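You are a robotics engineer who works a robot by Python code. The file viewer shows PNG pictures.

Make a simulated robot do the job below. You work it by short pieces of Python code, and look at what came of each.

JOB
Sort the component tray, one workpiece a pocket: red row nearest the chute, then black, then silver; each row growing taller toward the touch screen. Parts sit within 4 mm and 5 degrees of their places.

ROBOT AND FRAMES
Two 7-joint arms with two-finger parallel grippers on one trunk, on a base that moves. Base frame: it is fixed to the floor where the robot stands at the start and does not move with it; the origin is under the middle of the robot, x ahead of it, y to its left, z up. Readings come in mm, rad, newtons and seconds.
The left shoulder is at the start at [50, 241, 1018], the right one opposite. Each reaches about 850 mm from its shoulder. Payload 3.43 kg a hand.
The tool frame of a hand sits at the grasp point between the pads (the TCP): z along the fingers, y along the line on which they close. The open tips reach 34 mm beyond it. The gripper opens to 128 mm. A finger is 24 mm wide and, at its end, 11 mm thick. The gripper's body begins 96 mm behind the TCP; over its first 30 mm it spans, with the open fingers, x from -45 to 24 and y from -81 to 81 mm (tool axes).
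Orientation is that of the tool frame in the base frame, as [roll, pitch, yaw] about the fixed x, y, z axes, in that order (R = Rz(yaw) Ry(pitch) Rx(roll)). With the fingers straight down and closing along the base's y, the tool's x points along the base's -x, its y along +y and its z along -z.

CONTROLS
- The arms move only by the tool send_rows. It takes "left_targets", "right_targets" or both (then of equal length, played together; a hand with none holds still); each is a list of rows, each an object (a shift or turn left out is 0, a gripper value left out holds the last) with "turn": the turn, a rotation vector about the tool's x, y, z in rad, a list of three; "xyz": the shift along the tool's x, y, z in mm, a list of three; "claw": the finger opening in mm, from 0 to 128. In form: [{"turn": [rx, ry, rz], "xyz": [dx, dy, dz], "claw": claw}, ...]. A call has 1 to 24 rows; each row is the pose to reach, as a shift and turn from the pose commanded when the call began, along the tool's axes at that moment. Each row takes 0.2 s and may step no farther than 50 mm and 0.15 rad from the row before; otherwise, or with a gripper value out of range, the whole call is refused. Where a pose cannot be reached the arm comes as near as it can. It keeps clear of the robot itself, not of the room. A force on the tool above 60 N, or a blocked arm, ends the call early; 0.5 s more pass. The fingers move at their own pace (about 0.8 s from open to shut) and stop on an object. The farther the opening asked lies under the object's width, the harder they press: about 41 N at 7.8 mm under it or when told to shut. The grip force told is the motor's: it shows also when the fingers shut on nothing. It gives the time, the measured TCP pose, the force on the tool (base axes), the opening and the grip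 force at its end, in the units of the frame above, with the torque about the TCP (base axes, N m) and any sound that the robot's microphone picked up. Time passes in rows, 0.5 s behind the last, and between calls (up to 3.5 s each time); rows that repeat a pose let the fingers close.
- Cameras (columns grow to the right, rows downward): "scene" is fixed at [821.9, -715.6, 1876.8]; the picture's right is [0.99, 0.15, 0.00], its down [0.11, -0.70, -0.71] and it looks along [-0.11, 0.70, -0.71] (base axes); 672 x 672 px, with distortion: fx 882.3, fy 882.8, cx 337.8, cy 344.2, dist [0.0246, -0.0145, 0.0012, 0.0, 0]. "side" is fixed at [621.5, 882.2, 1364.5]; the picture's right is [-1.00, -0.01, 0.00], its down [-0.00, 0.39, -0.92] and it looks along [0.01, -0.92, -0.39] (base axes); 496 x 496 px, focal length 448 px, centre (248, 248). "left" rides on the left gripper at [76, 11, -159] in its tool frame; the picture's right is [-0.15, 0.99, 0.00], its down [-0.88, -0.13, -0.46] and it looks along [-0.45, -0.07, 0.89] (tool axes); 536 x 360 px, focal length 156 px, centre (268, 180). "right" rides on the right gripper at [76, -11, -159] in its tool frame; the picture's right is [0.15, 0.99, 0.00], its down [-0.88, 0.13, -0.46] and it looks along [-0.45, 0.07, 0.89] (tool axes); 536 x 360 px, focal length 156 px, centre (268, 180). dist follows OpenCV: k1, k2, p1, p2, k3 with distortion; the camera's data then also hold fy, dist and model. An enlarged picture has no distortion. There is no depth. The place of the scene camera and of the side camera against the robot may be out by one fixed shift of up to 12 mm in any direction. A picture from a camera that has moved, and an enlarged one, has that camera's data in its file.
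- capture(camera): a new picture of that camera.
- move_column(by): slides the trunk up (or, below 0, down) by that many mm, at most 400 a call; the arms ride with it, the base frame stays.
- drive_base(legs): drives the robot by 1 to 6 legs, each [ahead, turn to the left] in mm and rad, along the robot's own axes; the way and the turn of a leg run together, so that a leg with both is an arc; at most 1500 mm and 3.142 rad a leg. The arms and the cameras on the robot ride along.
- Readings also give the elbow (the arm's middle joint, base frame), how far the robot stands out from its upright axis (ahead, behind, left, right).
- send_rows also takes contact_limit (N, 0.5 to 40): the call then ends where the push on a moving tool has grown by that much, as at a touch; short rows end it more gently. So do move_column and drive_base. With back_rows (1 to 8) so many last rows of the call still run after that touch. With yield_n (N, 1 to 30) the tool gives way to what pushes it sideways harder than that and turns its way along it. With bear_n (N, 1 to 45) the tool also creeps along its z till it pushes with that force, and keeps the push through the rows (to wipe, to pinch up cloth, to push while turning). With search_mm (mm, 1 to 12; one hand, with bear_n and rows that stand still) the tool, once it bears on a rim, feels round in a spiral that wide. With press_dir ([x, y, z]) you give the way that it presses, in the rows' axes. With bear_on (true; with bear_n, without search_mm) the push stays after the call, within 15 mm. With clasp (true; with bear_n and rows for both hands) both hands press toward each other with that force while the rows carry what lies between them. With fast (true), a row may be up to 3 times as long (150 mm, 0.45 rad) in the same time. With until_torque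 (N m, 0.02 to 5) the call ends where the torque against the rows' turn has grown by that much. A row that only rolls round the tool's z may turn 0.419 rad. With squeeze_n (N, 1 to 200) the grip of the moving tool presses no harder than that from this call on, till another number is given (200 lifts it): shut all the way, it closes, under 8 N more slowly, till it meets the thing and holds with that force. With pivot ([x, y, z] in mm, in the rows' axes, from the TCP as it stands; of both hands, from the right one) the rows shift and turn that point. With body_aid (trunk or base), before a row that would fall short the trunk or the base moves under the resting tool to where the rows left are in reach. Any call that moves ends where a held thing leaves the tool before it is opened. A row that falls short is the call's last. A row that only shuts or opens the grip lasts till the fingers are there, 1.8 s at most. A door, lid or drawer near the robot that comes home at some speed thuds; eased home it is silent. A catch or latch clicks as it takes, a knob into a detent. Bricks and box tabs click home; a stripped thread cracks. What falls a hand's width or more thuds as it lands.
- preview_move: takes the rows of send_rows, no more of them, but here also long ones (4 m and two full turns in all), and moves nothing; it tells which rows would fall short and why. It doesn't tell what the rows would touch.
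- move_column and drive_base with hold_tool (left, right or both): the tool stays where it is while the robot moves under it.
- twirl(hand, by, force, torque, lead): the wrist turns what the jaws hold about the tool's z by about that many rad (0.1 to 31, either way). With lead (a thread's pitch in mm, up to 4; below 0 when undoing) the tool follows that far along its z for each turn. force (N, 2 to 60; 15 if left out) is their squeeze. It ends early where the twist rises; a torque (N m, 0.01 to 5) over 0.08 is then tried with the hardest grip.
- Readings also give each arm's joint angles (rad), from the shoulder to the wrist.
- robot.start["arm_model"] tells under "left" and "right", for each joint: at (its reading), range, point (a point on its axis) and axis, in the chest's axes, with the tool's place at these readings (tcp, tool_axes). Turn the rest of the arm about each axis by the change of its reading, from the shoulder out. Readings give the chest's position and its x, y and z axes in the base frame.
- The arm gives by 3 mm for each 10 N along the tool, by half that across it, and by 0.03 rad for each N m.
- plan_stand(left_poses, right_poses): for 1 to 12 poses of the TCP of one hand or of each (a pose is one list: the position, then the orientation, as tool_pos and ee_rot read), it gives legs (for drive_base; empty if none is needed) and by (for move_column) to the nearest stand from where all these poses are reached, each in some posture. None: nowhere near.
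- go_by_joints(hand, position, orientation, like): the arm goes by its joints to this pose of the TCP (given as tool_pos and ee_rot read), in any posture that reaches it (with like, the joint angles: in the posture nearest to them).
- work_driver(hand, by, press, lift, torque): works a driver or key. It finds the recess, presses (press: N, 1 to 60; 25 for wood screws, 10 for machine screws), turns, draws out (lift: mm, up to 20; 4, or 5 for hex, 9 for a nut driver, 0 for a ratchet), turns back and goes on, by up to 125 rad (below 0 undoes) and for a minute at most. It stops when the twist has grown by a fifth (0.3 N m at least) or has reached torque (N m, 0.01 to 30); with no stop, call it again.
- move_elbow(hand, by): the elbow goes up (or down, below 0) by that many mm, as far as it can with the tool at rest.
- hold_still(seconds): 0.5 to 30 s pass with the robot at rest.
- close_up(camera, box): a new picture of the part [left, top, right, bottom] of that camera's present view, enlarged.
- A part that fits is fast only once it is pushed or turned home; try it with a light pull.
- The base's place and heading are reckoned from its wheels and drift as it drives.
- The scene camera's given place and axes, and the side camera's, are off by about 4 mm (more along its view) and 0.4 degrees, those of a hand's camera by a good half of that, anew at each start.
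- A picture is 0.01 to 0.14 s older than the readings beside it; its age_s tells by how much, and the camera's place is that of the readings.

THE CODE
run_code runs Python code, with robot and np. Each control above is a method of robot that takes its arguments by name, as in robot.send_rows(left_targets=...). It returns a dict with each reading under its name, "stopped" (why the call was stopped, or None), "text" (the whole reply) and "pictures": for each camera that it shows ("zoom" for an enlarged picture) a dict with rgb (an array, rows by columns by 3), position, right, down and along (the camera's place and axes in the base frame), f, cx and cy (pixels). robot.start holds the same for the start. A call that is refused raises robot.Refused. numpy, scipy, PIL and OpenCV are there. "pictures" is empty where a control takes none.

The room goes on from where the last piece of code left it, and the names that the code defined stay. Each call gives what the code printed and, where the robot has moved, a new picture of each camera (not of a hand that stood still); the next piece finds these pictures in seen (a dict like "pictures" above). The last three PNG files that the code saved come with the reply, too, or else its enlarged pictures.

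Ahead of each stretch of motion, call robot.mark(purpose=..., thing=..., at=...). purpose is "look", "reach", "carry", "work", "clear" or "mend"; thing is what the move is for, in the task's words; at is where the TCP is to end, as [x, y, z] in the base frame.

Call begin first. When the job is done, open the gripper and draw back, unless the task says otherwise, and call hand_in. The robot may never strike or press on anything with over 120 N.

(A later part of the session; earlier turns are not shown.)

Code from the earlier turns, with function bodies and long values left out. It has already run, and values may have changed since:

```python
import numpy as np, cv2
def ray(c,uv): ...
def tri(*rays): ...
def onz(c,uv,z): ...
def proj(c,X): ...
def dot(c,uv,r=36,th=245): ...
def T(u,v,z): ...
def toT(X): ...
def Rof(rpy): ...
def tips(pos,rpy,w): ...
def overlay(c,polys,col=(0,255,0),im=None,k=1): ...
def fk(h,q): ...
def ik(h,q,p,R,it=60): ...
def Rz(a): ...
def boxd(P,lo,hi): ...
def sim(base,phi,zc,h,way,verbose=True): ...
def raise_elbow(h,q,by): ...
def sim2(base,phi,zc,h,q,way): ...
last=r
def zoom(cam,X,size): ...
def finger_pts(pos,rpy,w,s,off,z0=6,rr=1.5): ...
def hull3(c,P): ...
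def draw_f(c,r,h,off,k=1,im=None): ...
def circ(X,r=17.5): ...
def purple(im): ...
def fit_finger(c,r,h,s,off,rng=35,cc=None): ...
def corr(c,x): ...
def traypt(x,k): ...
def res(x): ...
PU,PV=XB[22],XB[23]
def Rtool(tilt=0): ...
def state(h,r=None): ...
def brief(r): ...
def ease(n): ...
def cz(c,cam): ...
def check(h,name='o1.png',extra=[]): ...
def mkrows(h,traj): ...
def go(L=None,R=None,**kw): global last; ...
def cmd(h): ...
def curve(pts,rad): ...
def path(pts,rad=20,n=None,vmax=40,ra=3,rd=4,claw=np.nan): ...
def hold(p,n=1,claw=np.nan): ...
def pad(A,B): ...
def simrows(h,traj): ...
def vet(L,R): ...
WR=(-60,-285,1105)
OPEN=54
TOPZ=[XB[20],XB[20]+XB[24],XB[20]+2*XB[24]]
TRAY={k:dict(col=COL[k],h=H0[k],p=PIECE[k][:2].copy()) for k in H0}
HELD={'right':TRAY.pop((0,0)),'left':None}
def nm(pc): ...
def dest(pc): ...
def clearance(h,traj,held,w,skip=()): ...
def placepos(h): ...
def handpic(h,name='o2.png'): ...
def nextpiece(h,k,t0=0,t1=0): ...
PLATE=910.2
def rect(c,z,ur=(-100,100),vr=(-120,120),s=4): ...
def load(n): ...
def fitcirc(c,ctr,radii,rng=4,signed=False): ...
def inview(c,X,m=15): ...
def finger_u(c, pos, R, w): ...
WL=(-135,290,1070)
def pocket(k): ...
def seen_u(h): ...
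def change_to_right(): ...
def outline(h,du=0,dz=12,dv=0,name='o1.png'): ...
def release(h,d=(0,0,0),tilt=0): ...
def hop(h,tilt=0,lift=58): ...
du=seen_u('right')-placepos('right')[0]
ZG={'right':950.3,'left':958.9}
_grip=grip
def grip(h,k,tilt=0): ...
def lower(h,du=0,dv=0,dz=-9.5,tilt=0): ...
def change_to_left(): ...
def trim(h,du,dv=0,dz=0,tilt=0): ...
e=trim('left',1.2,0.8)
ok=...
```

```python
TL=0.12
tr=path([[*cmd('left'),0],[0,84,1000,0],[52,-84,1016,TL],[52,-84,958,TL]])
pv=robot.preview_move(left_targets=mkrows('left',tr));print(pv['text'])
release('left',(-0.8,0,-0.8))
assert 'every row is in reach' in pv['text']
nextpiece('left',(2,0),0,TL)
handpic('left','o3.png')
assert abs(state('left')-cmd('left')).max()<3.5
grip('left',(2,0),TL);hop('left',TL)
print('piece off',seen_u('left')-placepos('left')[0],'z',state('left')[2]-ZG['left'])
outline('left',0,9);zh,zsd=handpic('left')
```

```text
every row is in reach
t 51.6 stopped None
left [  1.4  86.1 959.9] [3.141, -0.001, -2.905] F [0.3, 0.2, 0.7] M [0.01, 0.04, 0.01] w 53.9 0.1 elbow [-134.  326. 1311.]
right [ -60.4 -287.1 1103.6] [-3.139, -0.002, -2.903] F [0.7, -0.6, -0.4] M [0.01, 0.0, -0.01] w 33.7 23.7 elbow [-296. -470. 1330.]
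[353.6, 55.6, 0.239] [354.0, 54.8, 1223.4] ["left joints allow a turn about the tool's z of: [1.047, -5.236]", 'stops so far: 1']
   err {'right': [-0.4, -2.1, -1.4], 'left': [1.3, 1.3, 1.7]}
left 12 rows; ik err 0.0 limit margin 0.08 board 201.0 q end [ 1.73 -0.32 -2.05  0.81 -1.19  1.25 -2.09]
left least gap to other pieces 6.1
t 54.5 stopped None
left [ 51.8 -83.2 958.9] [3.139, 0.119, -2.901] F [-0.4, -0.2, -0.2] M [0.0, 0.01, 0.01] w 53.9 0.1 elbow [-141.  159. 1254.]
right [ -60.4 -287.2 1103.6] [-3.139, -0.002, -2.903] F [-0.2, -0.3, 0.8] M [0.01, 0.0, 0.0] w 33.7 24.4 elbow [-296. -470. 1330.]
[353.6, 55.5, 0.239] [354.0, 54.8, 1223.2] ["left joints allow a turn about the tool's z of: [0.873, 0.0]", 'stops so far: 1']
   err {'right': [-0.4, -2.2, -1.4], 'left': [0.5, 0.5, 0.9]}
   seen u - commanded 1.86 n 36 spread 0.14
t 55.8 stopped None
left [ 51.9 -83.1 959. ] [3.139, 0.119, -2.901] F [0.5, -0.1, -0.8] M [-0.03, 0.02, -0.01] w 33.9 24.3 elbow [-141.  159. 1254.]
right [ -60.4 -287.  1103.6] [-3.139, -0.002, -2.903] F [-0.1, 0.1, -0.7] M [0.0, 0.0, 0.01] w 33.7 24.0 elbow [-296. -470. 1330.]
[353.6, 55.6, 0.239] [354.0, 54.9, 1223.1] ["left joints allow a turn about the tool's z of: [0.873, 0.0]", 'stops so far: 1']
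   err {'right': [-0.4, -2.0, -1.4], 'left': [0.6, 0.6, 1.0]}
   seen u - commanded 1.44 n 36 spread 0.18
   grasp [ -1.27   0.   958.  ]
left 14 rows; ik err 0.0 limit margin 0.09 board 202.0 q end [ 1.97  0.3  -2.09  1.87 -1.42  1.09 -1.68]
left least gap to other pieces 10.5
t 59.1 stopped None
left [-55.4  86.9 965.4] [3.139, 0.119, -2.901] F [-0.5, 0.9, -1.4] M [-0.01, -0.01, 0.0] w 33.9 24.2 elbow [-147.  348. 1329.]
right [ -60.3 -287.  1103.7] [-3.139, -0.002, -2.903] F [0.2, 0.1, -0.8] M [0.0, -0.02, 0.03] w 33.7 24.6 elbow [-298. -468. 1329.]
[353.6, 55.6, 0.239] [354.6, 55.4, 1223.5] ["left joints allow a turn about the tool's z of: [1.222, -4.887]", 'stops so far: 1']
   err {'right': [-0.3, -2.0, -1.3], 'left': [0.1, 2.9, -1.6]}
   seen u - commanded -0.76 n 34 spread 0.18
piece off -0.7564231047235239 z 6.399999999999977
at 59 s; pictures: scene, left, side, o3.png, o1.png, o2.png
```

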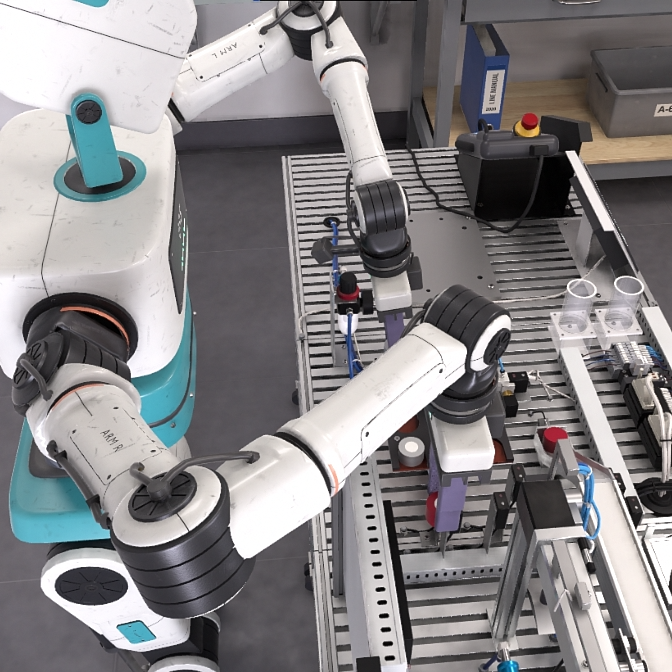

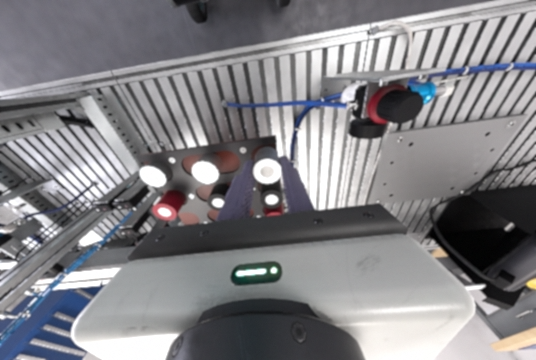

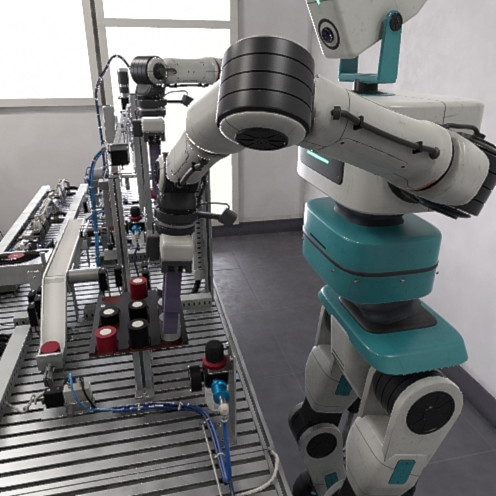

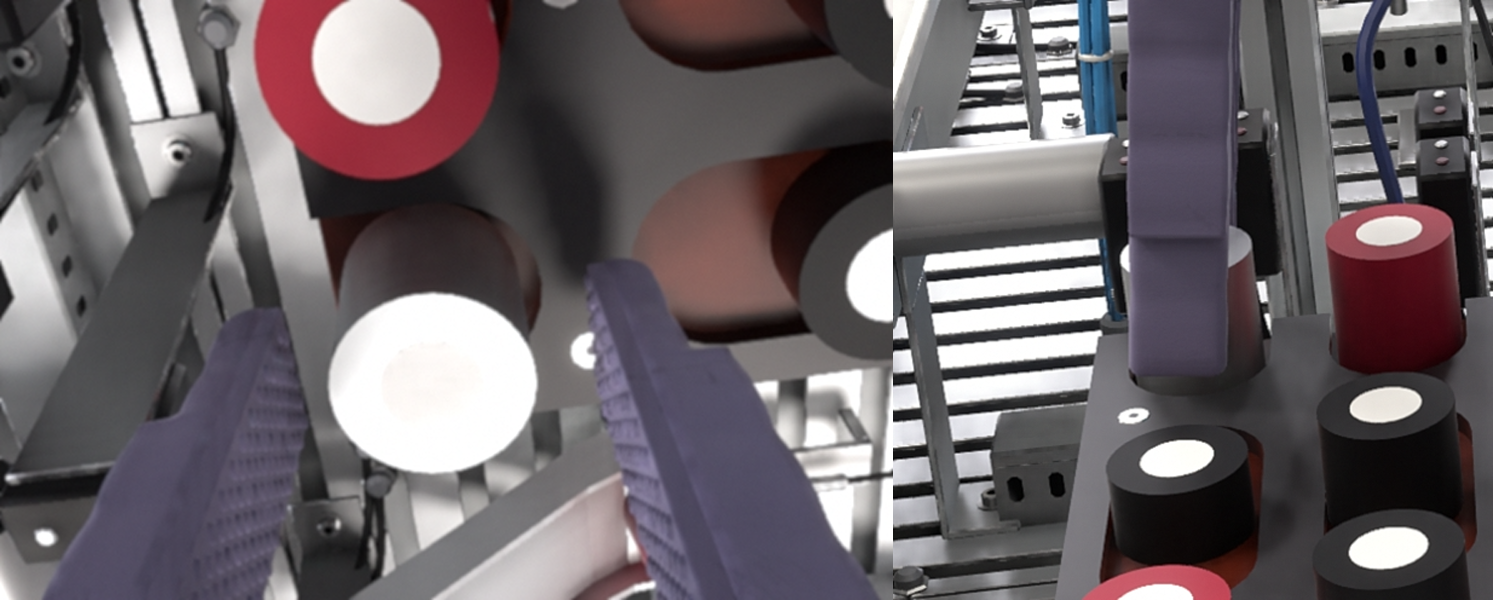

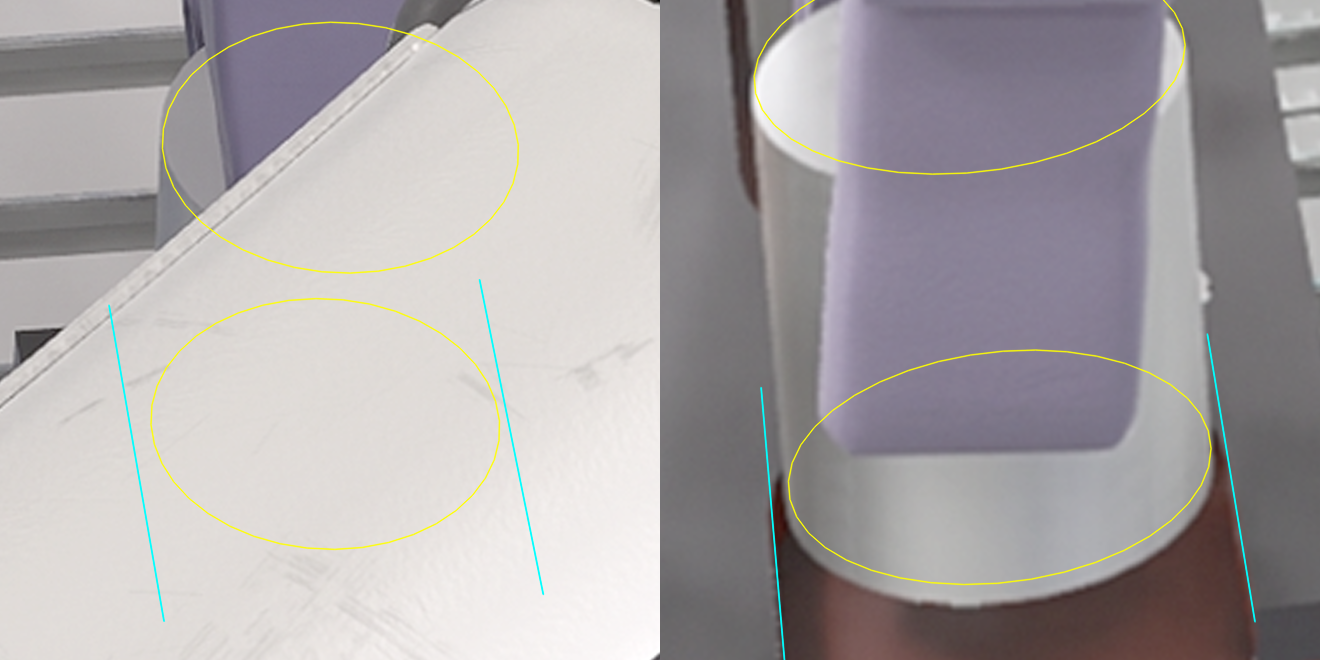

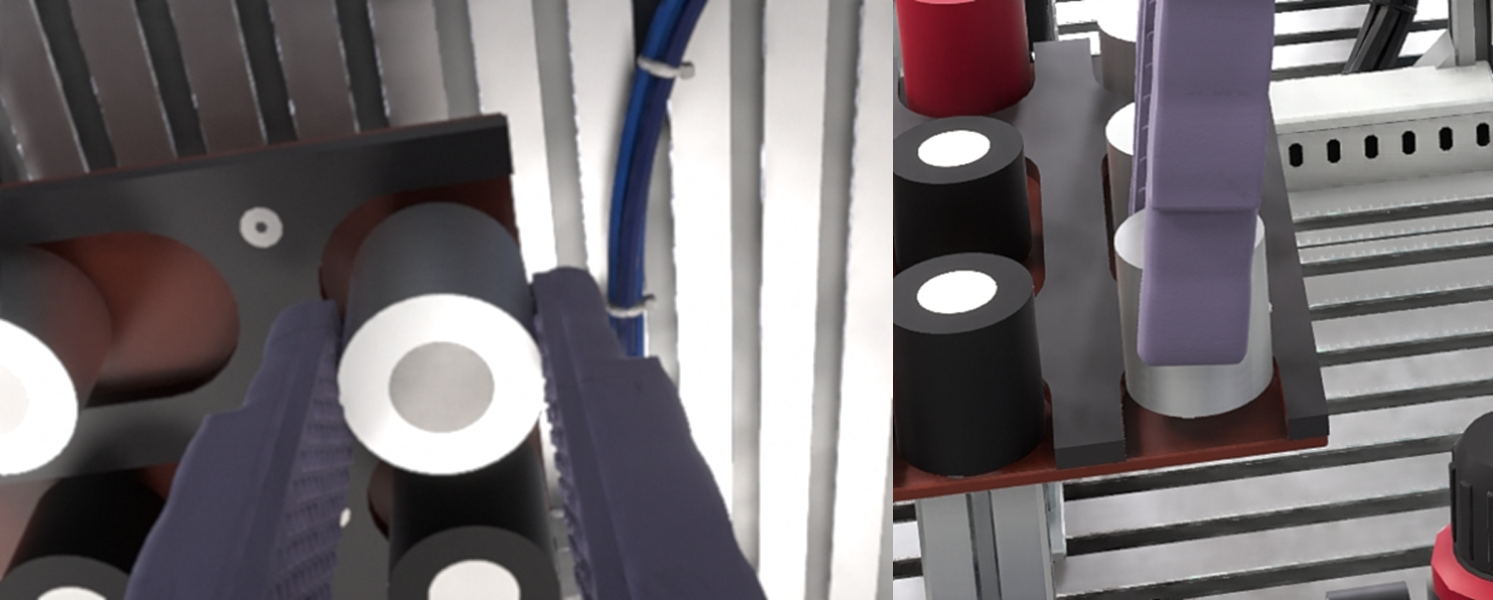

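```python
p_=fitcirc(zh,(-PU,PV,TOPZ[2]+7.5),[17.4,9.1])[0];s_=fitcirc(zh,(-70.2,53.8,PLATE),[3.9],signed=True)[0];print(p_,s_,p_-s_)
dv=float(np.clip(-0.7*(p_-s_)[1],-1.8,0))
if lower('left',du=0,dv=dv,dz=-9,tilt=TL):
    release('left',tilt=TL);nextpiece('left',(2,2),TL,0);grip('left',(2,2))
    def change_to_right():
        a=cmd('left');b=placepos('right')
        L=path([a,(a[0],a[1],1050),WL],[(60,70)])
        R=hold(WR,2)+path([WR,(WR[0],-150,1100),(b[0],b[1],1040),(b[0],b[1],b[2]+9.5)],[(50,50),(50,45)],rd=5)
        L,R=pad(L,R);vet(L,R);assert clearance('left',L,True,34)>6 and clearance('right',R,True,34)>6
        robot.mark(purpose='carry',thing=nm(HELD['right']),at=list(T(*b)))
        assert go(L=L,R=R)
    change_to_right()
    print('piece off',seen_u('right')-placepos('right')[0],'z',state('right')[2]-ZG['right'])
    outline('right',0,9.5);zh,zsd=handpic('right')
else:
    outline('left',0,0);zh,zsd=handpic('left')
```

```text
[1.9 1.2] [ 1.8  -0.45] [0.1  1.65]
t 60.1 stopped None
left [-55.7  83.9 957.6] [3.139, 0.119, -2.901] F [-0.4, -0.7, -1.2] M [0.01, 0.0, -0.02] w 33.9 24.1 elbow [-146.  345. 1325.]
right [ -60.3 -287.1 1103.6] [-3.139, -0.002, -2.903] F [-0.3, -0.1, -0.5] M [0.02, -0.02, -0.01] w 33.7 24.4 elbow [-298. -468. 1329.]
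[353.6, 55.6, 0.239] [354.7, 55.3, 1223.5] ["left joints allow a turn about the tool's z of: [1.222, -4.887]", 'stops so far: 1']
   err {'right': [-0.3, -2.1, -1.4], 'left': [-0.2, 1.1, -0.4]}
   seen u - commanded 0.07 n 35 spread 0.12
   seated: u off 0.07 v -0.1 z -1.4
t 60.9 stopped None
left [-55.6  83.9 957.6] [3.139, 0.119, -2.901] F [0.6, 0.2, -0.1] M [-0.01, -0.01, -0.01] w 53.9 0.0 elbow [-146.  345. 1325.]
right [ -60.3 -287.1 1103.6] [-3.139, -0.002, -2.903] F [-0.6, -1.0, 0.0] M [0.01, 0.03, -0.04] w 33.7 24.1 elbow [-298. -468. 1329.]
[353.6, 55.6, 0.239] [354.6, 55.3, 1223.5] ["left joints allow a turn about the tool's z of: [1.222, -4.887]", 'stops so far: 1']
   err {'right': [-0.3, -2.1, -1.4], 'left': [-0.1, 1.0, -0.4]}
left 10 rows; ik err 0.0001 limit margin 0.48 board 296.0 q end [ 1.78  0.17 -2.03  1.24 -1.22  1.25 -2.18]
left least gap to other pieces 8.3
t 63.5 stopped None
left [ 55.4  85.4 952.1] [3.141, 0.005, -2.903] F [-0.5, 0.0, -0.4] M [-0.01, 0.02, 0.0] w 53.9 0.0 elbow [-126.  310. 1278.]
right [ -60.3 -287.  1103.6] [-3.139, -0.002, -2.903] F [-0.5, 0.8, -0.8] M [0.02, -0.01, -0.02] w 33.7 24.3 elbow [-296. -470. 1332.]
[353.6, 55.6, 0.239] [355.0, 54.0, 1223.7] ["left joints allow a turn about the tool's z of: [0.698, -5.411]", 'stops so far: 1']
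   err {'right': [-0.3, -2.0, -1.4], 'left': [1.2, 1.7, 0.1]}
   seen u - commanded 1.08 n 36 spread 0.13
t 64.6 stopped None
left [ 55.4  85.2 952.2] [3.141, 0.005, -2.903] F [-0.2, -0.2, 0.6] M [0.02, -0.01, 0.02] w 33.7 24.3 elbow [-126.  310. 1278.]
right [ -60.3 -287.1 1103.6] [-3.139, -0.002, -2.903] F [1.0, 0.6, -0.3] M [0.01, 0.02, 0.0] w 33.7 24.2 elbow [-296. -470. 1332.]
[353.6, 55.6, 0.239] [354.9, 53.9, 1223.7] ["left joints allow a turn about the tool's z of: [0.698, -5.411]", 'stops so far: 1']
   err {'right': [-0.3, -2.1, -1.4], 'left': [1.1, 1.5, 0.2]}
   seen u - commanded 1.18 n 34 spread 0.17
   grasp [  1.13   0.   952.  ]
left 15 rows; ik err 0.0001 limit margin 0.29 board 347.0 q end [ 2.28  1.1  -2.06  2.22 -1.24  1.51 -2.1 ]
right 15 rows; ik err 0.0001 limit margin 0.42 board 73.0 q end [ 1.83  0.32 -2.1   1.35 -1.21  1.21 -2.25]
arm gap [386. 386. 381. 373. 361. 346. 335. 339. 358. 382. 402. 415. 419. 419. 419.]
left least gap to other pieces 16.3
right least gap to other pieces 17.7
t 67.9 stopped None
left [-134.   290.4 1071.3] [3.141, -0.005, -2.905] F [0.0, -0.4, -0.1] M [0.0, 0.02, -0.03] w 33.7 24.1 elbow [-301.  538. 1322.]
right [ 54.3 -84.3 957.4] [-3.141, 0.0, -2.903] F [0.6, -0.4, 0.1] M [-0.03, 0.0, 0.01] w 33.7 23.3 elbow [-140. -294. 1292.]
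[353.6, 55.6, 0.239] [355.0, 54.0, 1223.3] ["left joints allow a turn about the tool's z of: [0.873, -5.236]", "right joints allow a turn about the tool's z of: [5.411, -0.698]", 'stops so far: 1']
   err {'right': [-0.2, -0.3, -0.6], 'left': [1.0, 0.4, 1.3]}
   seen u - commanded 0.45 n 24 spread 0.23
piece off 0.4545673574806841 z 9.199999999999932
at 68 s; pictures: scene, right, left, side, o1.png, o2.png
```

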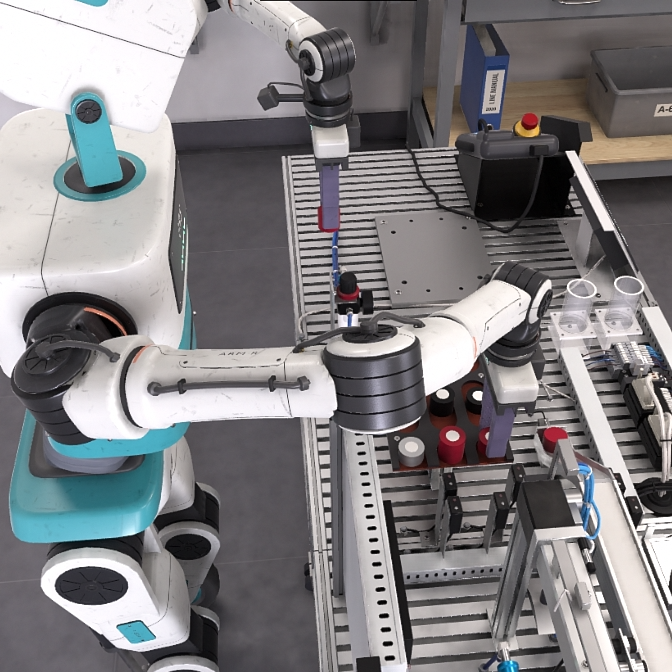

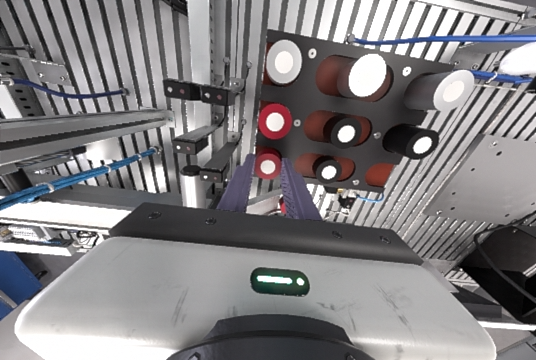

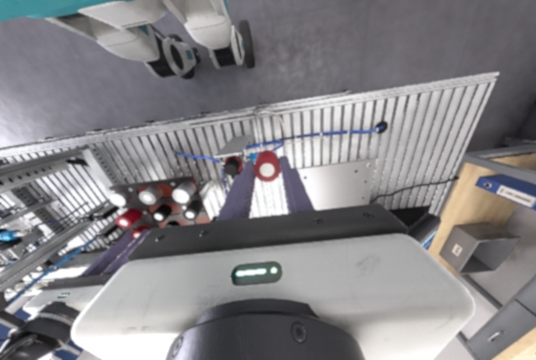

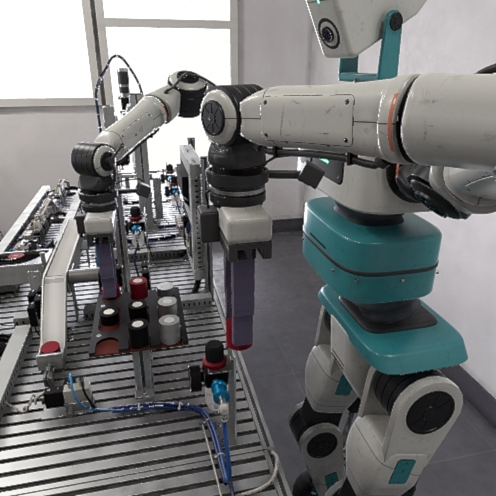

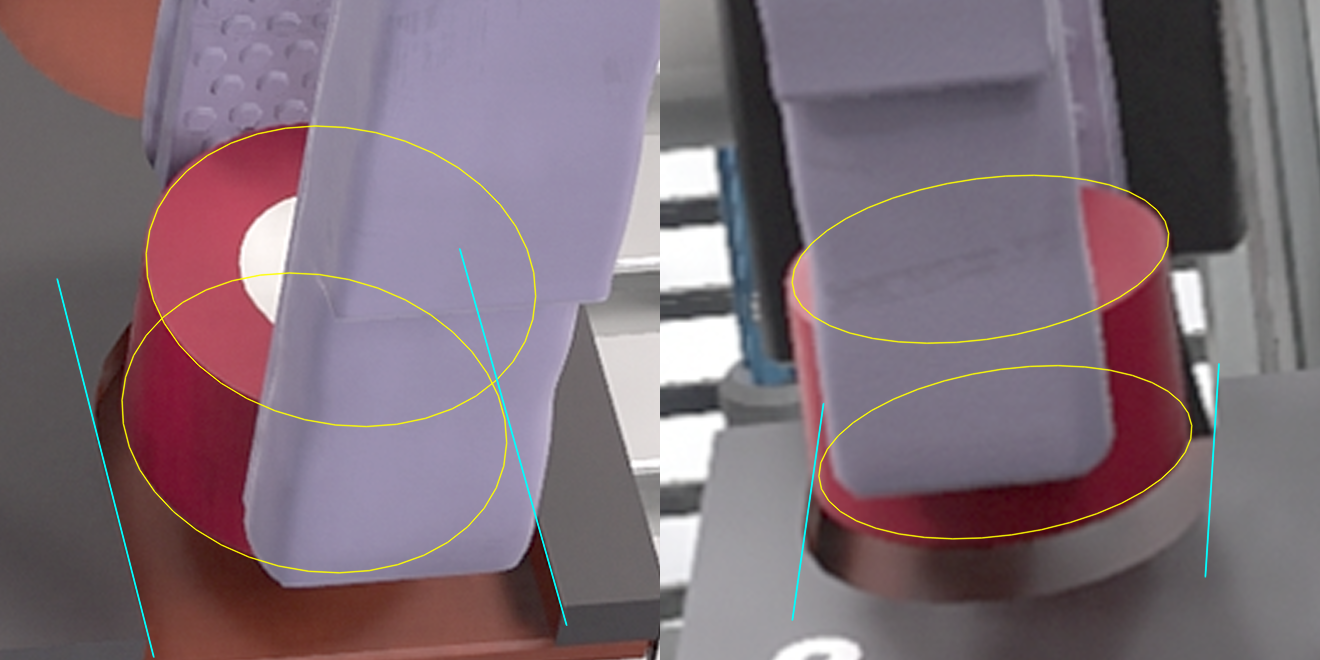

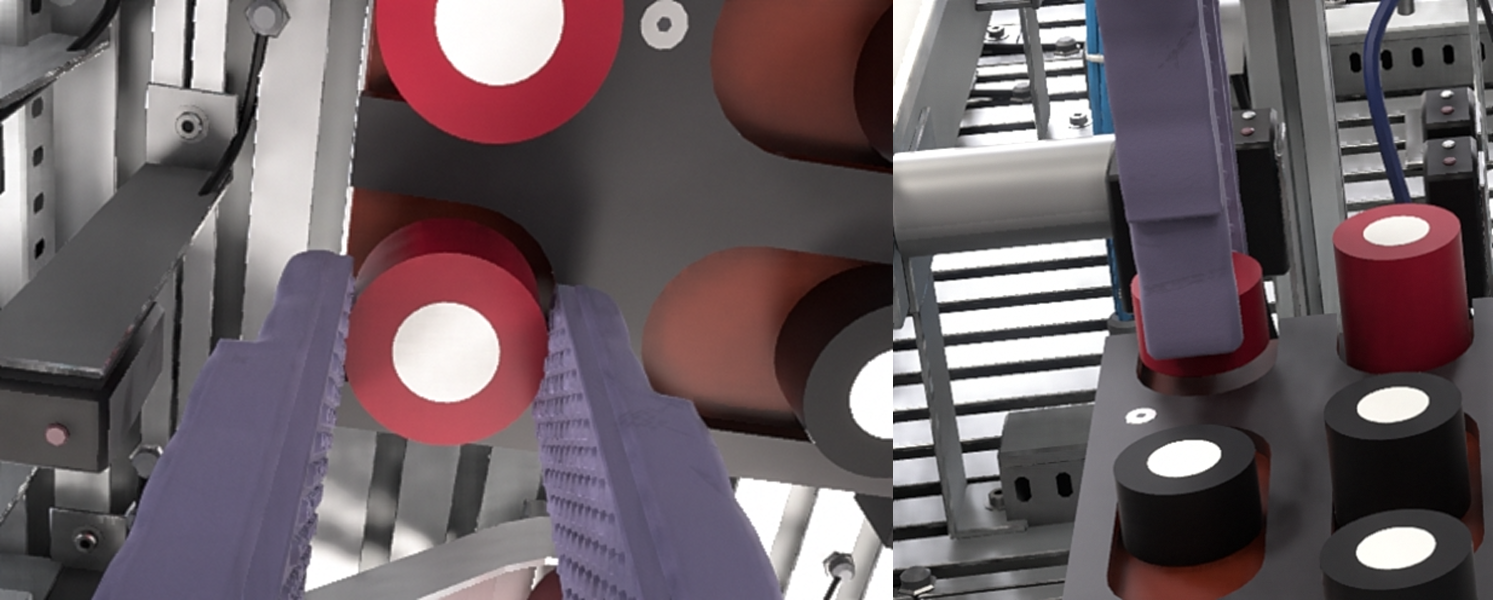

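```python
if lower('right',du=-0.3,dv=-0.3,dz=-9.8):
    release('right');nextpiece('right',(1,0));grip('right',(1,0));hop('right')
    print('piece off',seen_u('right')-placepos('right')[0],'z',state('right')[2]-ZG['right'])
    outline('right',0,9);zh,zsd=handpic('right')
else:
    outline('right',0,0);zh,zsd=handpic('right')
```

```text
t 68.9 stopped None
left [-134.   290.4 1071.3] [3.141, -0.003, -2.905] F [-0.3, 0.7, -0.7] M [0.0, -0.01, -0.01] w 33.7 24.4 elbow [-301.  538. 1322.]
right [ 54.4 -85.2 948.7] [-3.141, 0.0, -2.903] F [0.1, 0.5, 2.9] M [-0.02, 0.02, 0.0] w 33.7 24.1 elbow [-138. -293. 1285.]
[353.6, 55.6, 0.239] [354.8, 54.0, 1223.4] ["right joints allow a turn about the tool's z of: [5.411, -0.698]", 'stops so far: 1']
   err {'right': [0.2, -0.9, 0.5], 'left': [1.0, 0.4, 1.3]}
   seen u - commanded -0.62 n 25 spread 0.21
   seated: u off -0.92 v -1.2 z 0.5
t 69.7 stopped None
left [-133.9  290.4 1071.3] [3.141, -0.003, -2.905] F [-0.1, 0.7, -0.9] M [0.02, 0.06, -0.03] w 33.7 23.9 elbow [-301.  538. 1322.]
right [ 54.3 -85.9 947.9] [-3.141, 0.0, -2.903] F [-0.6, 0.0, 1.0] M [-0.01, 0.03, -0.04] w 53.8 0.2 elbow [-139. -290. 1287.]
[353.6, 55.6, 0.239] [354.9, 54.0, 1223.3] ["right joints allow a turn about the tool's z of: [5.411, -0.698]", 'stops so far: 1']
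   err {'right': [0.0, -1.6, -0.3], 'left': [1.1, 0.4, 1.3]}
right 8 rows; ik err 0.0001 limit margin 0.44 board 103.0 q end [ 1.91  0.4  -2.12  1.63 -1.26  1.16 -2.07]
right least gap to other pieces 9.2
t 71.6 stopped None
left [-133.9  290.4 1071.3] [3.141, -0.003, -2.905] F [-0.8, -0.3, -0.6] M [0.01, -0.03, 0.02] w 33.7 24.5 elbow [-303.  536. 1318.]
right [ -0.7 -84.5 956.3] [-3.141, 0.0, -2.903] F [-0.1, 1.1, -1.2] M [0.01, -0.01, 0.03] w 53.8 0.2 elbow [-150. -318. 1304.]
[353.6, 55.6, 0.239] [355.0, 54.0, 1223.6] ["right joints allow a turn about the tool's z of: [5.236, -0.873]", 'stops so far: 1']
   err {'right': [-0.7, -0.9, -1.7], 'left': [1.1, 0.4, 1.3]}
   seen u - commanded -0.9 n 36 spread 0.06
t 72.5 stopped None
left [-133.9  290.4 1071.3] [3.141, -0.003, -2.905] F [0.4, 0.7, -0.9] M [0.02, 0.0, 0.0] w 33.7 24.8 elbow [-303.  536. 1318.]
right [ -0.7 -84.6 956.4] [-3.141, 0.0, -2.903] F [0.4, -0.3, 0.3] M [-0.05, -0.01, -0.04] w 34.0 25.1 elbow [-150. -318. 1304.]
[353.6, 55.6, 0.239] [354.9, 54.0, 1223.6] ["right joints allow a turn about the tool's z of: [5.236, -0.873]", 'stops so far: 1']
   err {'right': [-0.7, -1.0, -1.6], 'left': [1.1, 0.4, 1.3]}
   seen u - commanded -1.11 n 36 spread 0.32
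   grasp [ -1.   0. 958.]
right 13 rows; ik err 0.0 limit margin 0.25 board 105.0 q end [ 1.75 -0.15 -2.02  0.91 -1.13  1.32 -2.18]
right least gap to other pieces 15.7
t 75.6 stopped None
left [-133.8  290.4 1071.3] [3.141, -0.003, -2.905] F [0.2, 0.1, 0.2] M [-0.01, -0.01, -0.02] w 33.7 24.3 elbow [-303.  539. 1318.]
right [ 53.5  83.7 968.2] [-3.141, -0.002, -2.903] F [-0.1, -0.7, -0.1] M [-0.01, 0.0, 0.04] w 34.0 24.1 elbow [-129. -143. 1265.]
[353.6, 55.6, 0.239] [355.0, 54.0, 1223.4] ["right joints allow a turn about the tool's z of: [3.84, -0.873]", 'stops so far: 1']
   err {'right': [0.2, -0.3, 1.2], 'left': [1.2, 0.4, 1.3]}
   seen u - commanded -0.02 n 36 spread 0.12
piece off -0.02307274443072771 z 11.800000000000068
at 76 s; pictures: scene, right, side, o1.png, o2.png
```

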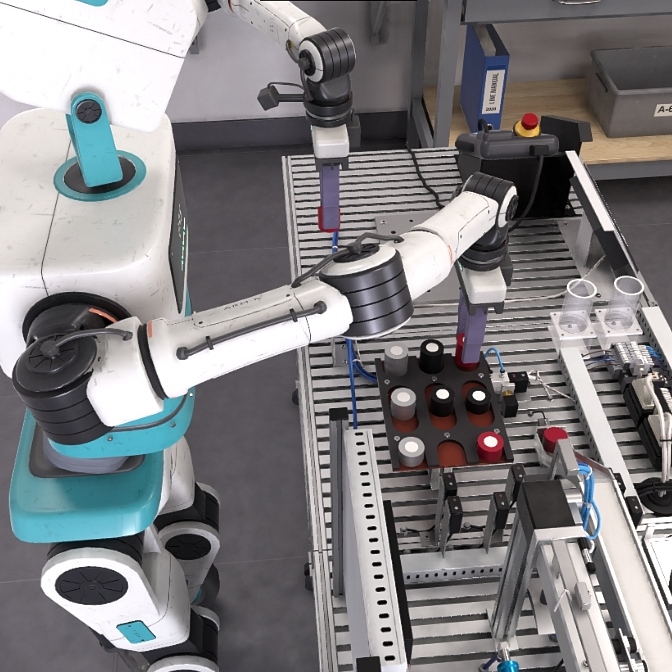

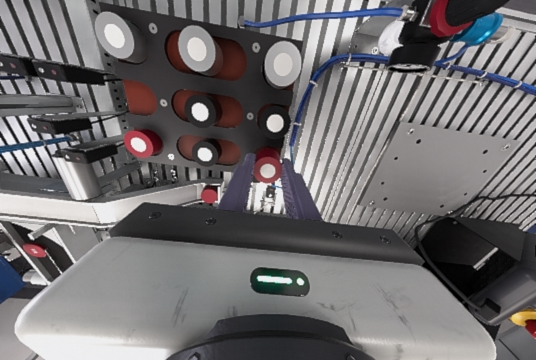

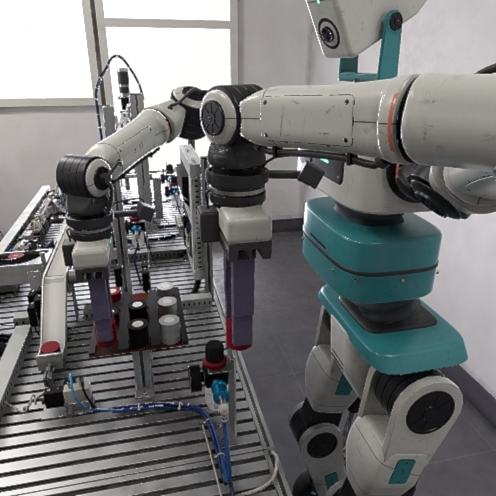

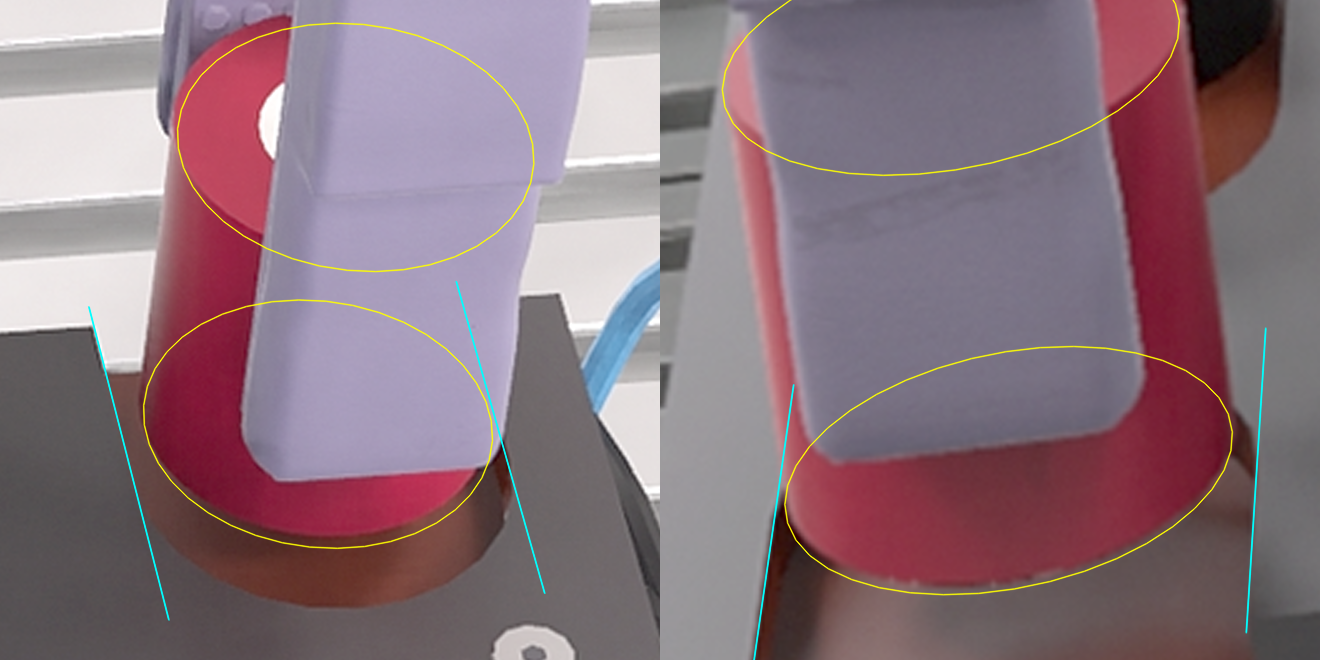

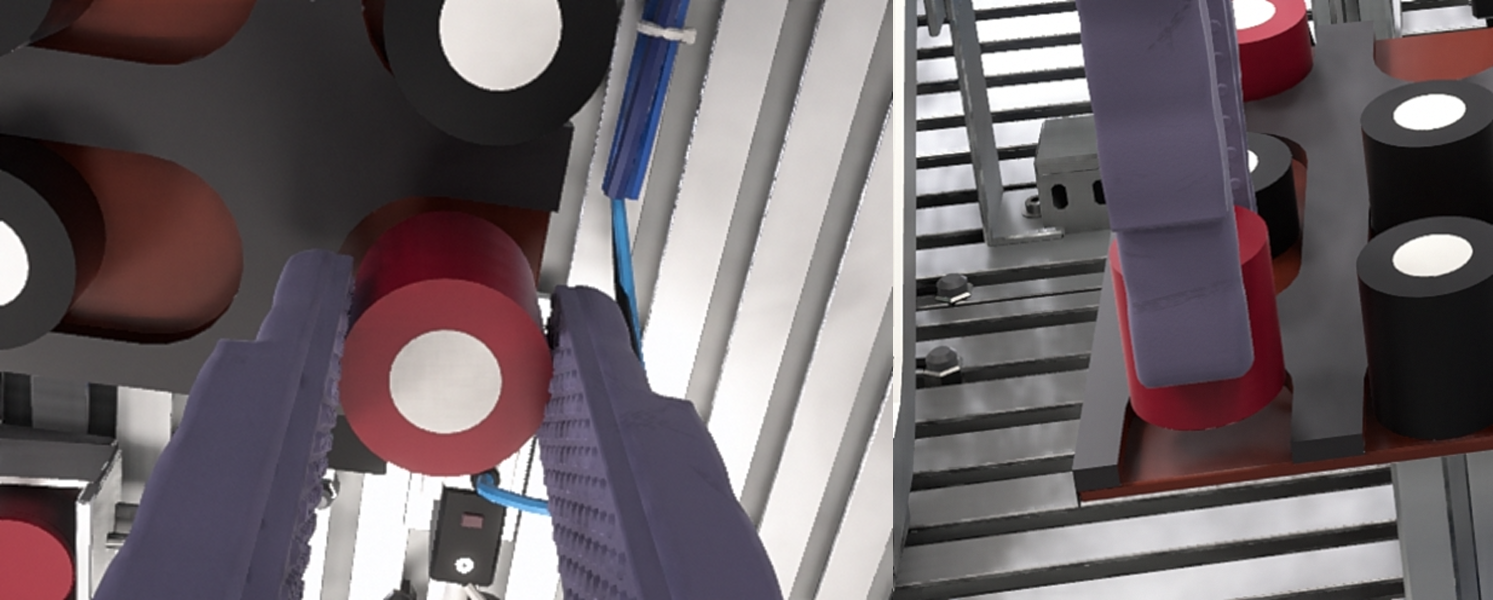

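```python
if lower('right',du=0.1,dv=0.3,dz=-10.8):
    release('right');nextpiece('right',(2,1));grip('right',(2,1));hop('right',lift=52)
    print('piece off',seen_u('right')-placepos('right')[0],'z',state('right')[2]-ZG['right'])
    outline('right',0,9);zh,zsd=handpic('right')
else:
    outline('right',0,0);zh,zsd=handpic('right')
```

```text
t 76.6 stopped None
left [-133.9  290.3 1071.4] [3.141, -0.003, -2.905] F [0.0, 0.6, 0.1] M [0.04, -0.05, 0.0] w 33.7 24.2 elbow [-301.  539. 1322.]
right [ 52.4  82.8 956.1] [-3.141, 0.002, -2.903] F [0.0, -0.2, 1.0] M [0.03, -0.01, 0.02] w 34.0 24.4 elbow [-128. -145. 1264.]
[353.6, 55.6, 0.239] [354.8, 53.9, 1223.5] ["right joints allow a turn about the tool's z of: [3.84, -0.873]", 'stops so far: 1']
   err {'right': [-0.9, -1.5, -0.1], 'left': [1.1, 0.3, 1.4]}
   seen u - commanded -1.18 n 36 spread 0.1
   seated: u off -1.08 v -1.2 z -0.3
t 77.3 stopped None
left [-133.9  290.4 1071.3] [3.141, -0.003, -2.905] F [0.4, -0.3, -0.7] M [-0.02, -0.01, -0.02] w 33.7 24.4 elbow [-302.  537. 1321.]
right [ 53.2  84.5 955.4] [-3.141, 0.002, -2.903] F [-0.2, -1.1, 0.9] M [-0.03, 0.01, 0.01] w 53.8 0.1 elbow [-128. -146. 1260.]
[353.6, 55.6, 0.239] [354.9, 53.9, 1223.4] ["right joints allow a turn about the tool's z of: [3.84, -0.873]", 'stops so far: 1']
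   err {'right': [-0.2, 0.2, -0.8], 'left': [1.1, 0.4, 1.3]}
right 9 rows; ik err 0.0 limit margin 0.25 board 98.0 q end [ 1.77  0.1  -2.05  1.18 -1.2   1.24 -2.17]
right least gap to other pieces 5.7
t 79.4 stopped None
left [-133.8  290.4 1071.3] [3.141, -0.003, -2.905] F [-0.7, 0.8, -0.8] M [-0.02, 0.0, 0.02] w 33.7 24.5 elbow [-302.  537. 1321.]
right [ 53.   -1.1 947.8] [-3.141, 0.0, -2.903] F [-0.1, -0.8, -0.3] M [0.0, 0.0, 0.02] w 53.8 0.1 elbow [-125. -225. 1277.]
[353.6, 55.5, 0.239] [354.0, 56.0, 1223.5] ["right joints allow a turn about the tool's z of: [5.411, -0.873]", 'stops so far: 1']
   err {'right': [-1.5, -1.1, -0.7], 'left': [1.2, 0.4, 1.3]}
   seen u - commanded -1.57 n 26 spread 0.17
t 80.3 stopped None
left [-133.9  290.4 1071.3] [3.141, -0.003, -2.905] F [-0.5, -0.2, -0.2] M [0.0, 0.01, 0.0] w 33.7 24.1 elbow [-302.  537. 1321.]
right [ 53.2  -1.  947.9] [-3.141, 0.002, -2.903] F [-0.1, -0.5, -0.5] M [0.04, 0.0, -0.01] w 33.5 24.1 elbow [-125. -225. 1277.]
[353.6, 55.6, 0.239] [353.9, 56.0, 1223.5] ["right joints allow a turn about the tool's z of: [5.411, -0.873]", 'stops so far: 1']
   err {'right': [-1.3, -1.1, -0.6], 'left': [1.1, 0.4, 1.3]}
   seen u - commanded -1.77 n 26 spread 0.28
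   grasp [ -1.67   0.   948.5 ]
right 10 rows; ik err 0.0 limit margin 0.43 board 103.0 q end [ 1.91  0.41 -2.14  1.63 -1.25  1.15 -2.07]
right least gap to other pieces 13.6
t 82.6 stopped None
left [-133.9  290.3 1071.3] [3.141, -0.003, -2.905] F [0.6, 0.2, -0.6] M [0.02, -0.02, -0.01] w 33.7 24.0 elbow [-302.  537. 1321.]
right [ -3.  -85.  956.2] [-3.141, 0.0, -2.903] F [-0.4, 0.5, -0.6] M [0.02, 0.01, -0.01] w 33.5 23.9 elbow [-151. -316. 1309.]
[353.6, 55.6, 0.239] [354.0, 55.9, 1223.9] ["right joints allow a turn about the tool's z of: [5.236, -0.873]", 'stops so far: 1']
   err {'right': [-1.3, -1.0, -1.3], 'left': [1.1, 0.3, 1.3]}
   seen u - commanded -0.72 n 36 spread 0.61
piece off -0.7176103749783236 z 8.300000000000068
at 83 s; pictures: scene, right, side, o1.png, o2.png
```

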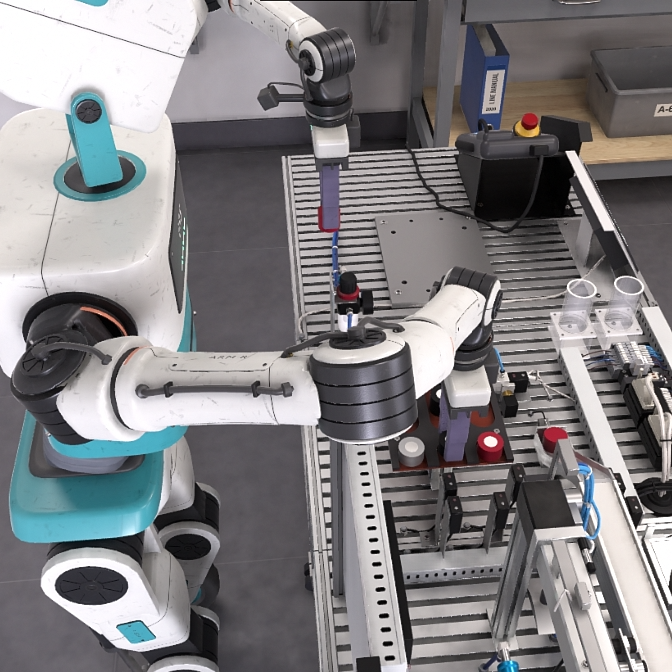

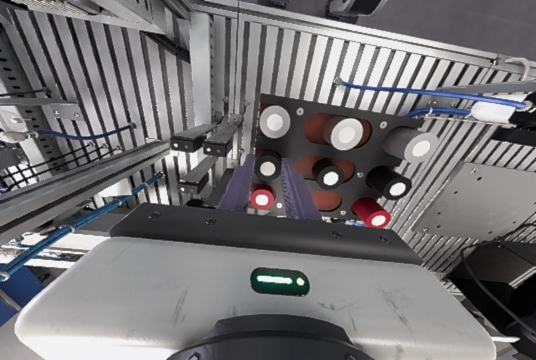

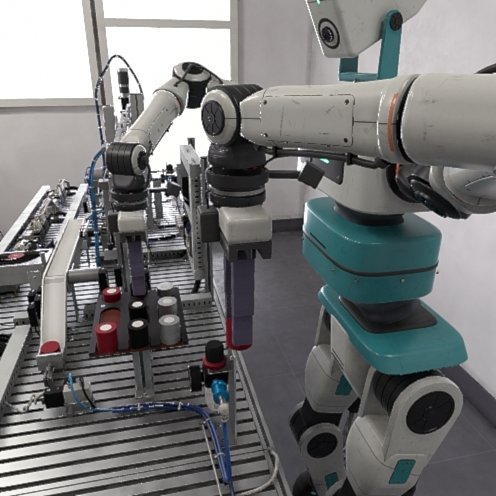

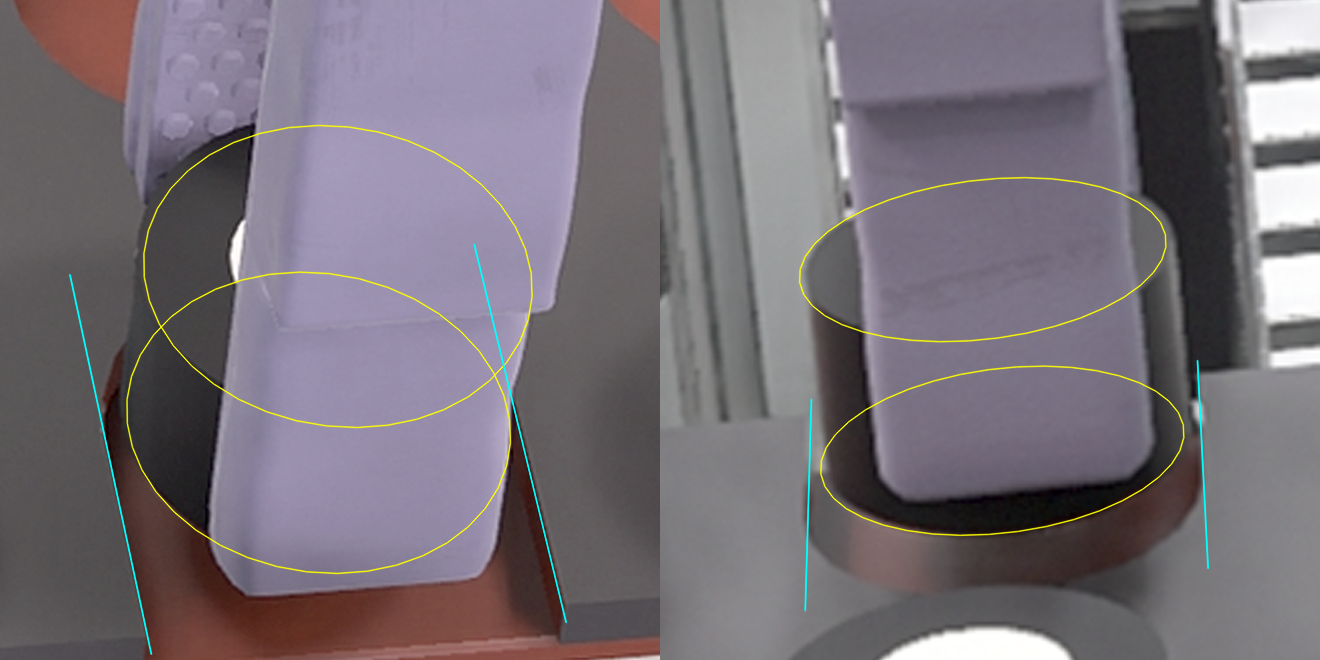

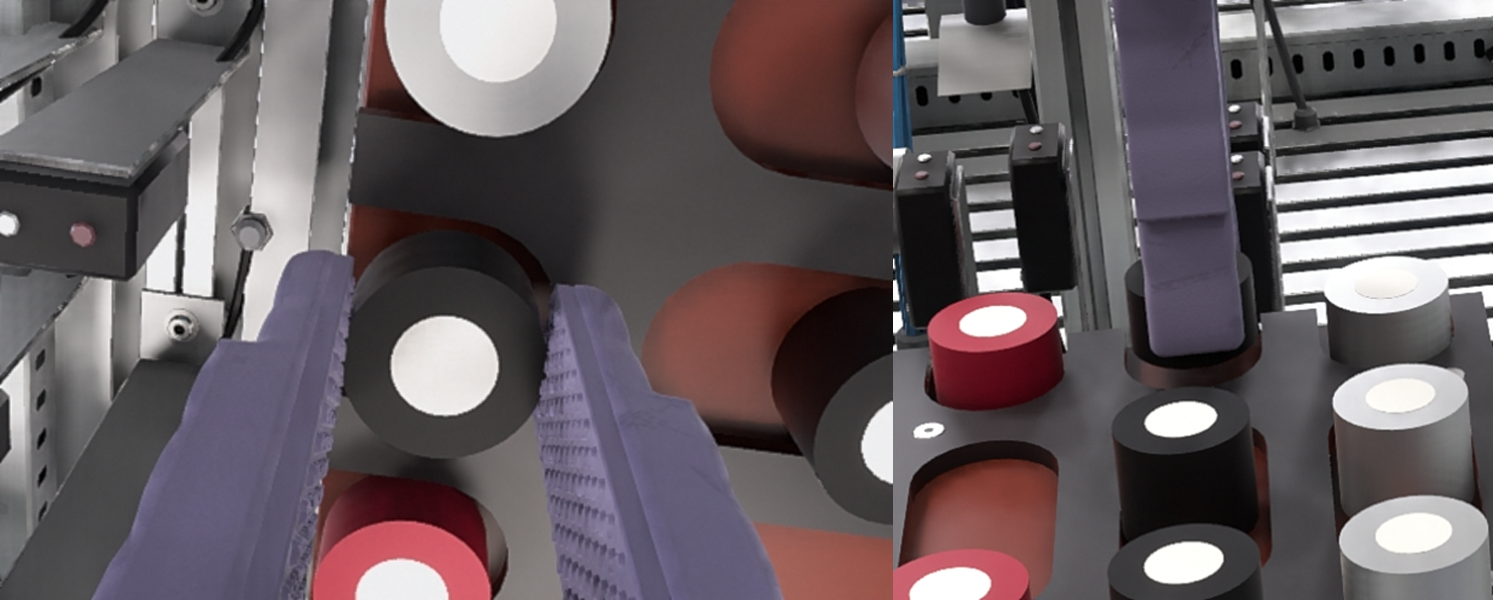

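```python
if lower('right',du=0.5,dv=0.2,dz=-9.3):
    release('right')
    a=cmd('right');b=placepos('left');ER=(-195,-110,1090)
    R=path([a,(a[0],a[1],1050),ER],[(45,60)])
    L=hold(WL,1)+path([WL,(b[0],b[1],1045),(b[0],b[1],b[2]+10)],[(70,45)],rd=5)
    L,R=pad(L,R);vet(L,R);assert clearance('left',L,True,34)>6 and clearance('right',R,False,OPEN)>5
    pv=robot.preview_move(left_targets=mkrows('left',L),right_targets=mkrows('right',R));print(pv['text'])
    assert 'every row is in reach' in pv['text']
    robot.mark(purpose='carry',thing=nm(HELD['left']),at=list(T(*b)))
    assert go(L=L,R=R)
    print('piece off',seen_u('left')-placepos('left')[0],'z',state('left')[2]-ZG['left'])
    outline('left',0,10);zh,zsd=handpic('left')
else:
    outline('right',0,0);zh,zsd=handpic('right')
```

```text
t 83.6 stopped None
left [-133.8  290.4 1071.3] [3.141, -0.003, -2.905] F [0.3, 0.6, -0.6] M [0.0, 0.0, 0.03] w 33.7 24.6 elbow [-302.  537. 1321.]
right [ -0.8 -83.9 948.6] [-3.141, 0.002, -2.903] F [-0.7, -0.6, -0.2] M [-0.02, 0.0, 0.0] w 33.5 24.3 elbow [-148. -316. 1306.]
[353.6, 55.6, 0.239] [354.0, 56.1, 1223.9] ["right joints allow a turn about the tool's z of: [5.236, -0.873]", 'stops so far: 1']
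   err {'right': [0.3, -0.1, 0.4], 'left': [1.2, 0.4, 1.3]}
   seen u - commanded -0.32 n 36 spread 0.6
   seated: u off 0.18 v 0.1 z 0.7
t 84.4 stopped None
left [-133.9  290.4 1071.3] [3.141, -0.003, -2.905] F [0.0, -0.9, -0.2] M [-0.02, -0.06, -0.02] w 33.7 24.1 elbow [-302.  537. 1321.]
right [ -0.9 -84.2 948.5] [-3.141, 0.002, -2.903] F [1.7, -0.6, 0.3] M [0.01, 0.0, -0.01] w 53.4 0.0 elbow [-148. -316. 1306.]
[353.6, 55.6, 0.239] [353.9, 56.0, 1223.9] ["right joints allow a turn about the tool's z of: [5.236, -0.873]", 'stops so far: 1']
   err {'right': [0.3, -0.4, 0.3], 'left': [1.1, 0.4, 1.3]}
left 16 rows; ik err 0.0001 limit margin 0.29 board 281.0 q end [ 1.74 -0.08 -2.    0.98 -1.17  1.31 -2.17]
right 16 rows; ik err 0.0 limit margin 0.17 board 99.0 q end [ 2.37  0.71 -1.97  2.34 -1.03  1.31 -1.7 ]
arm gap [397. 391. 373. 341. 304. 277. 262. 258. 262. 267. 269. 266. 265. 265. 265. 265.]
left least gap to other pieces 19.5
right least gap to other pieces 9.3
every row is in reach
t 88.0 stopped None
left [ 56.3   1.5 961.4] [3.141, -0.003, -2.905] F [-1.4, 0.0, 0.4] M [0.0, 0.0, -0.02] w 33.7 24.3 elbow [-122.  231. 1263.]
right [-194.5 -109.6 1087.2] [-3.141, 0.002, -2.903] F [-1.1, 0.6, -0.8] M [-0.03, -0.02, -0.03] w 53.4 0.0 elbow [-251. -396. 1396.]
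[353.6, 55.6, 0.239] [354.8, 55.4, 1223.6] ["left joints allow a turn about the tool's z of: [0.873, -5.411]", "right joints allow a turn about the tool's z of: [5.236, -1.396]", 'stops so far: 1']
   err {'right': [0.5, 0.4, -2.8], 'left': [0.9, 1.5, -0.6]}
   seen u - commanded 0.93 n 31 spread 0.11
piece off 0.9296858047046399 z 9.199999999999932
at 88 s; pictures: scene, right, left, side, o1.png, o2.png
```

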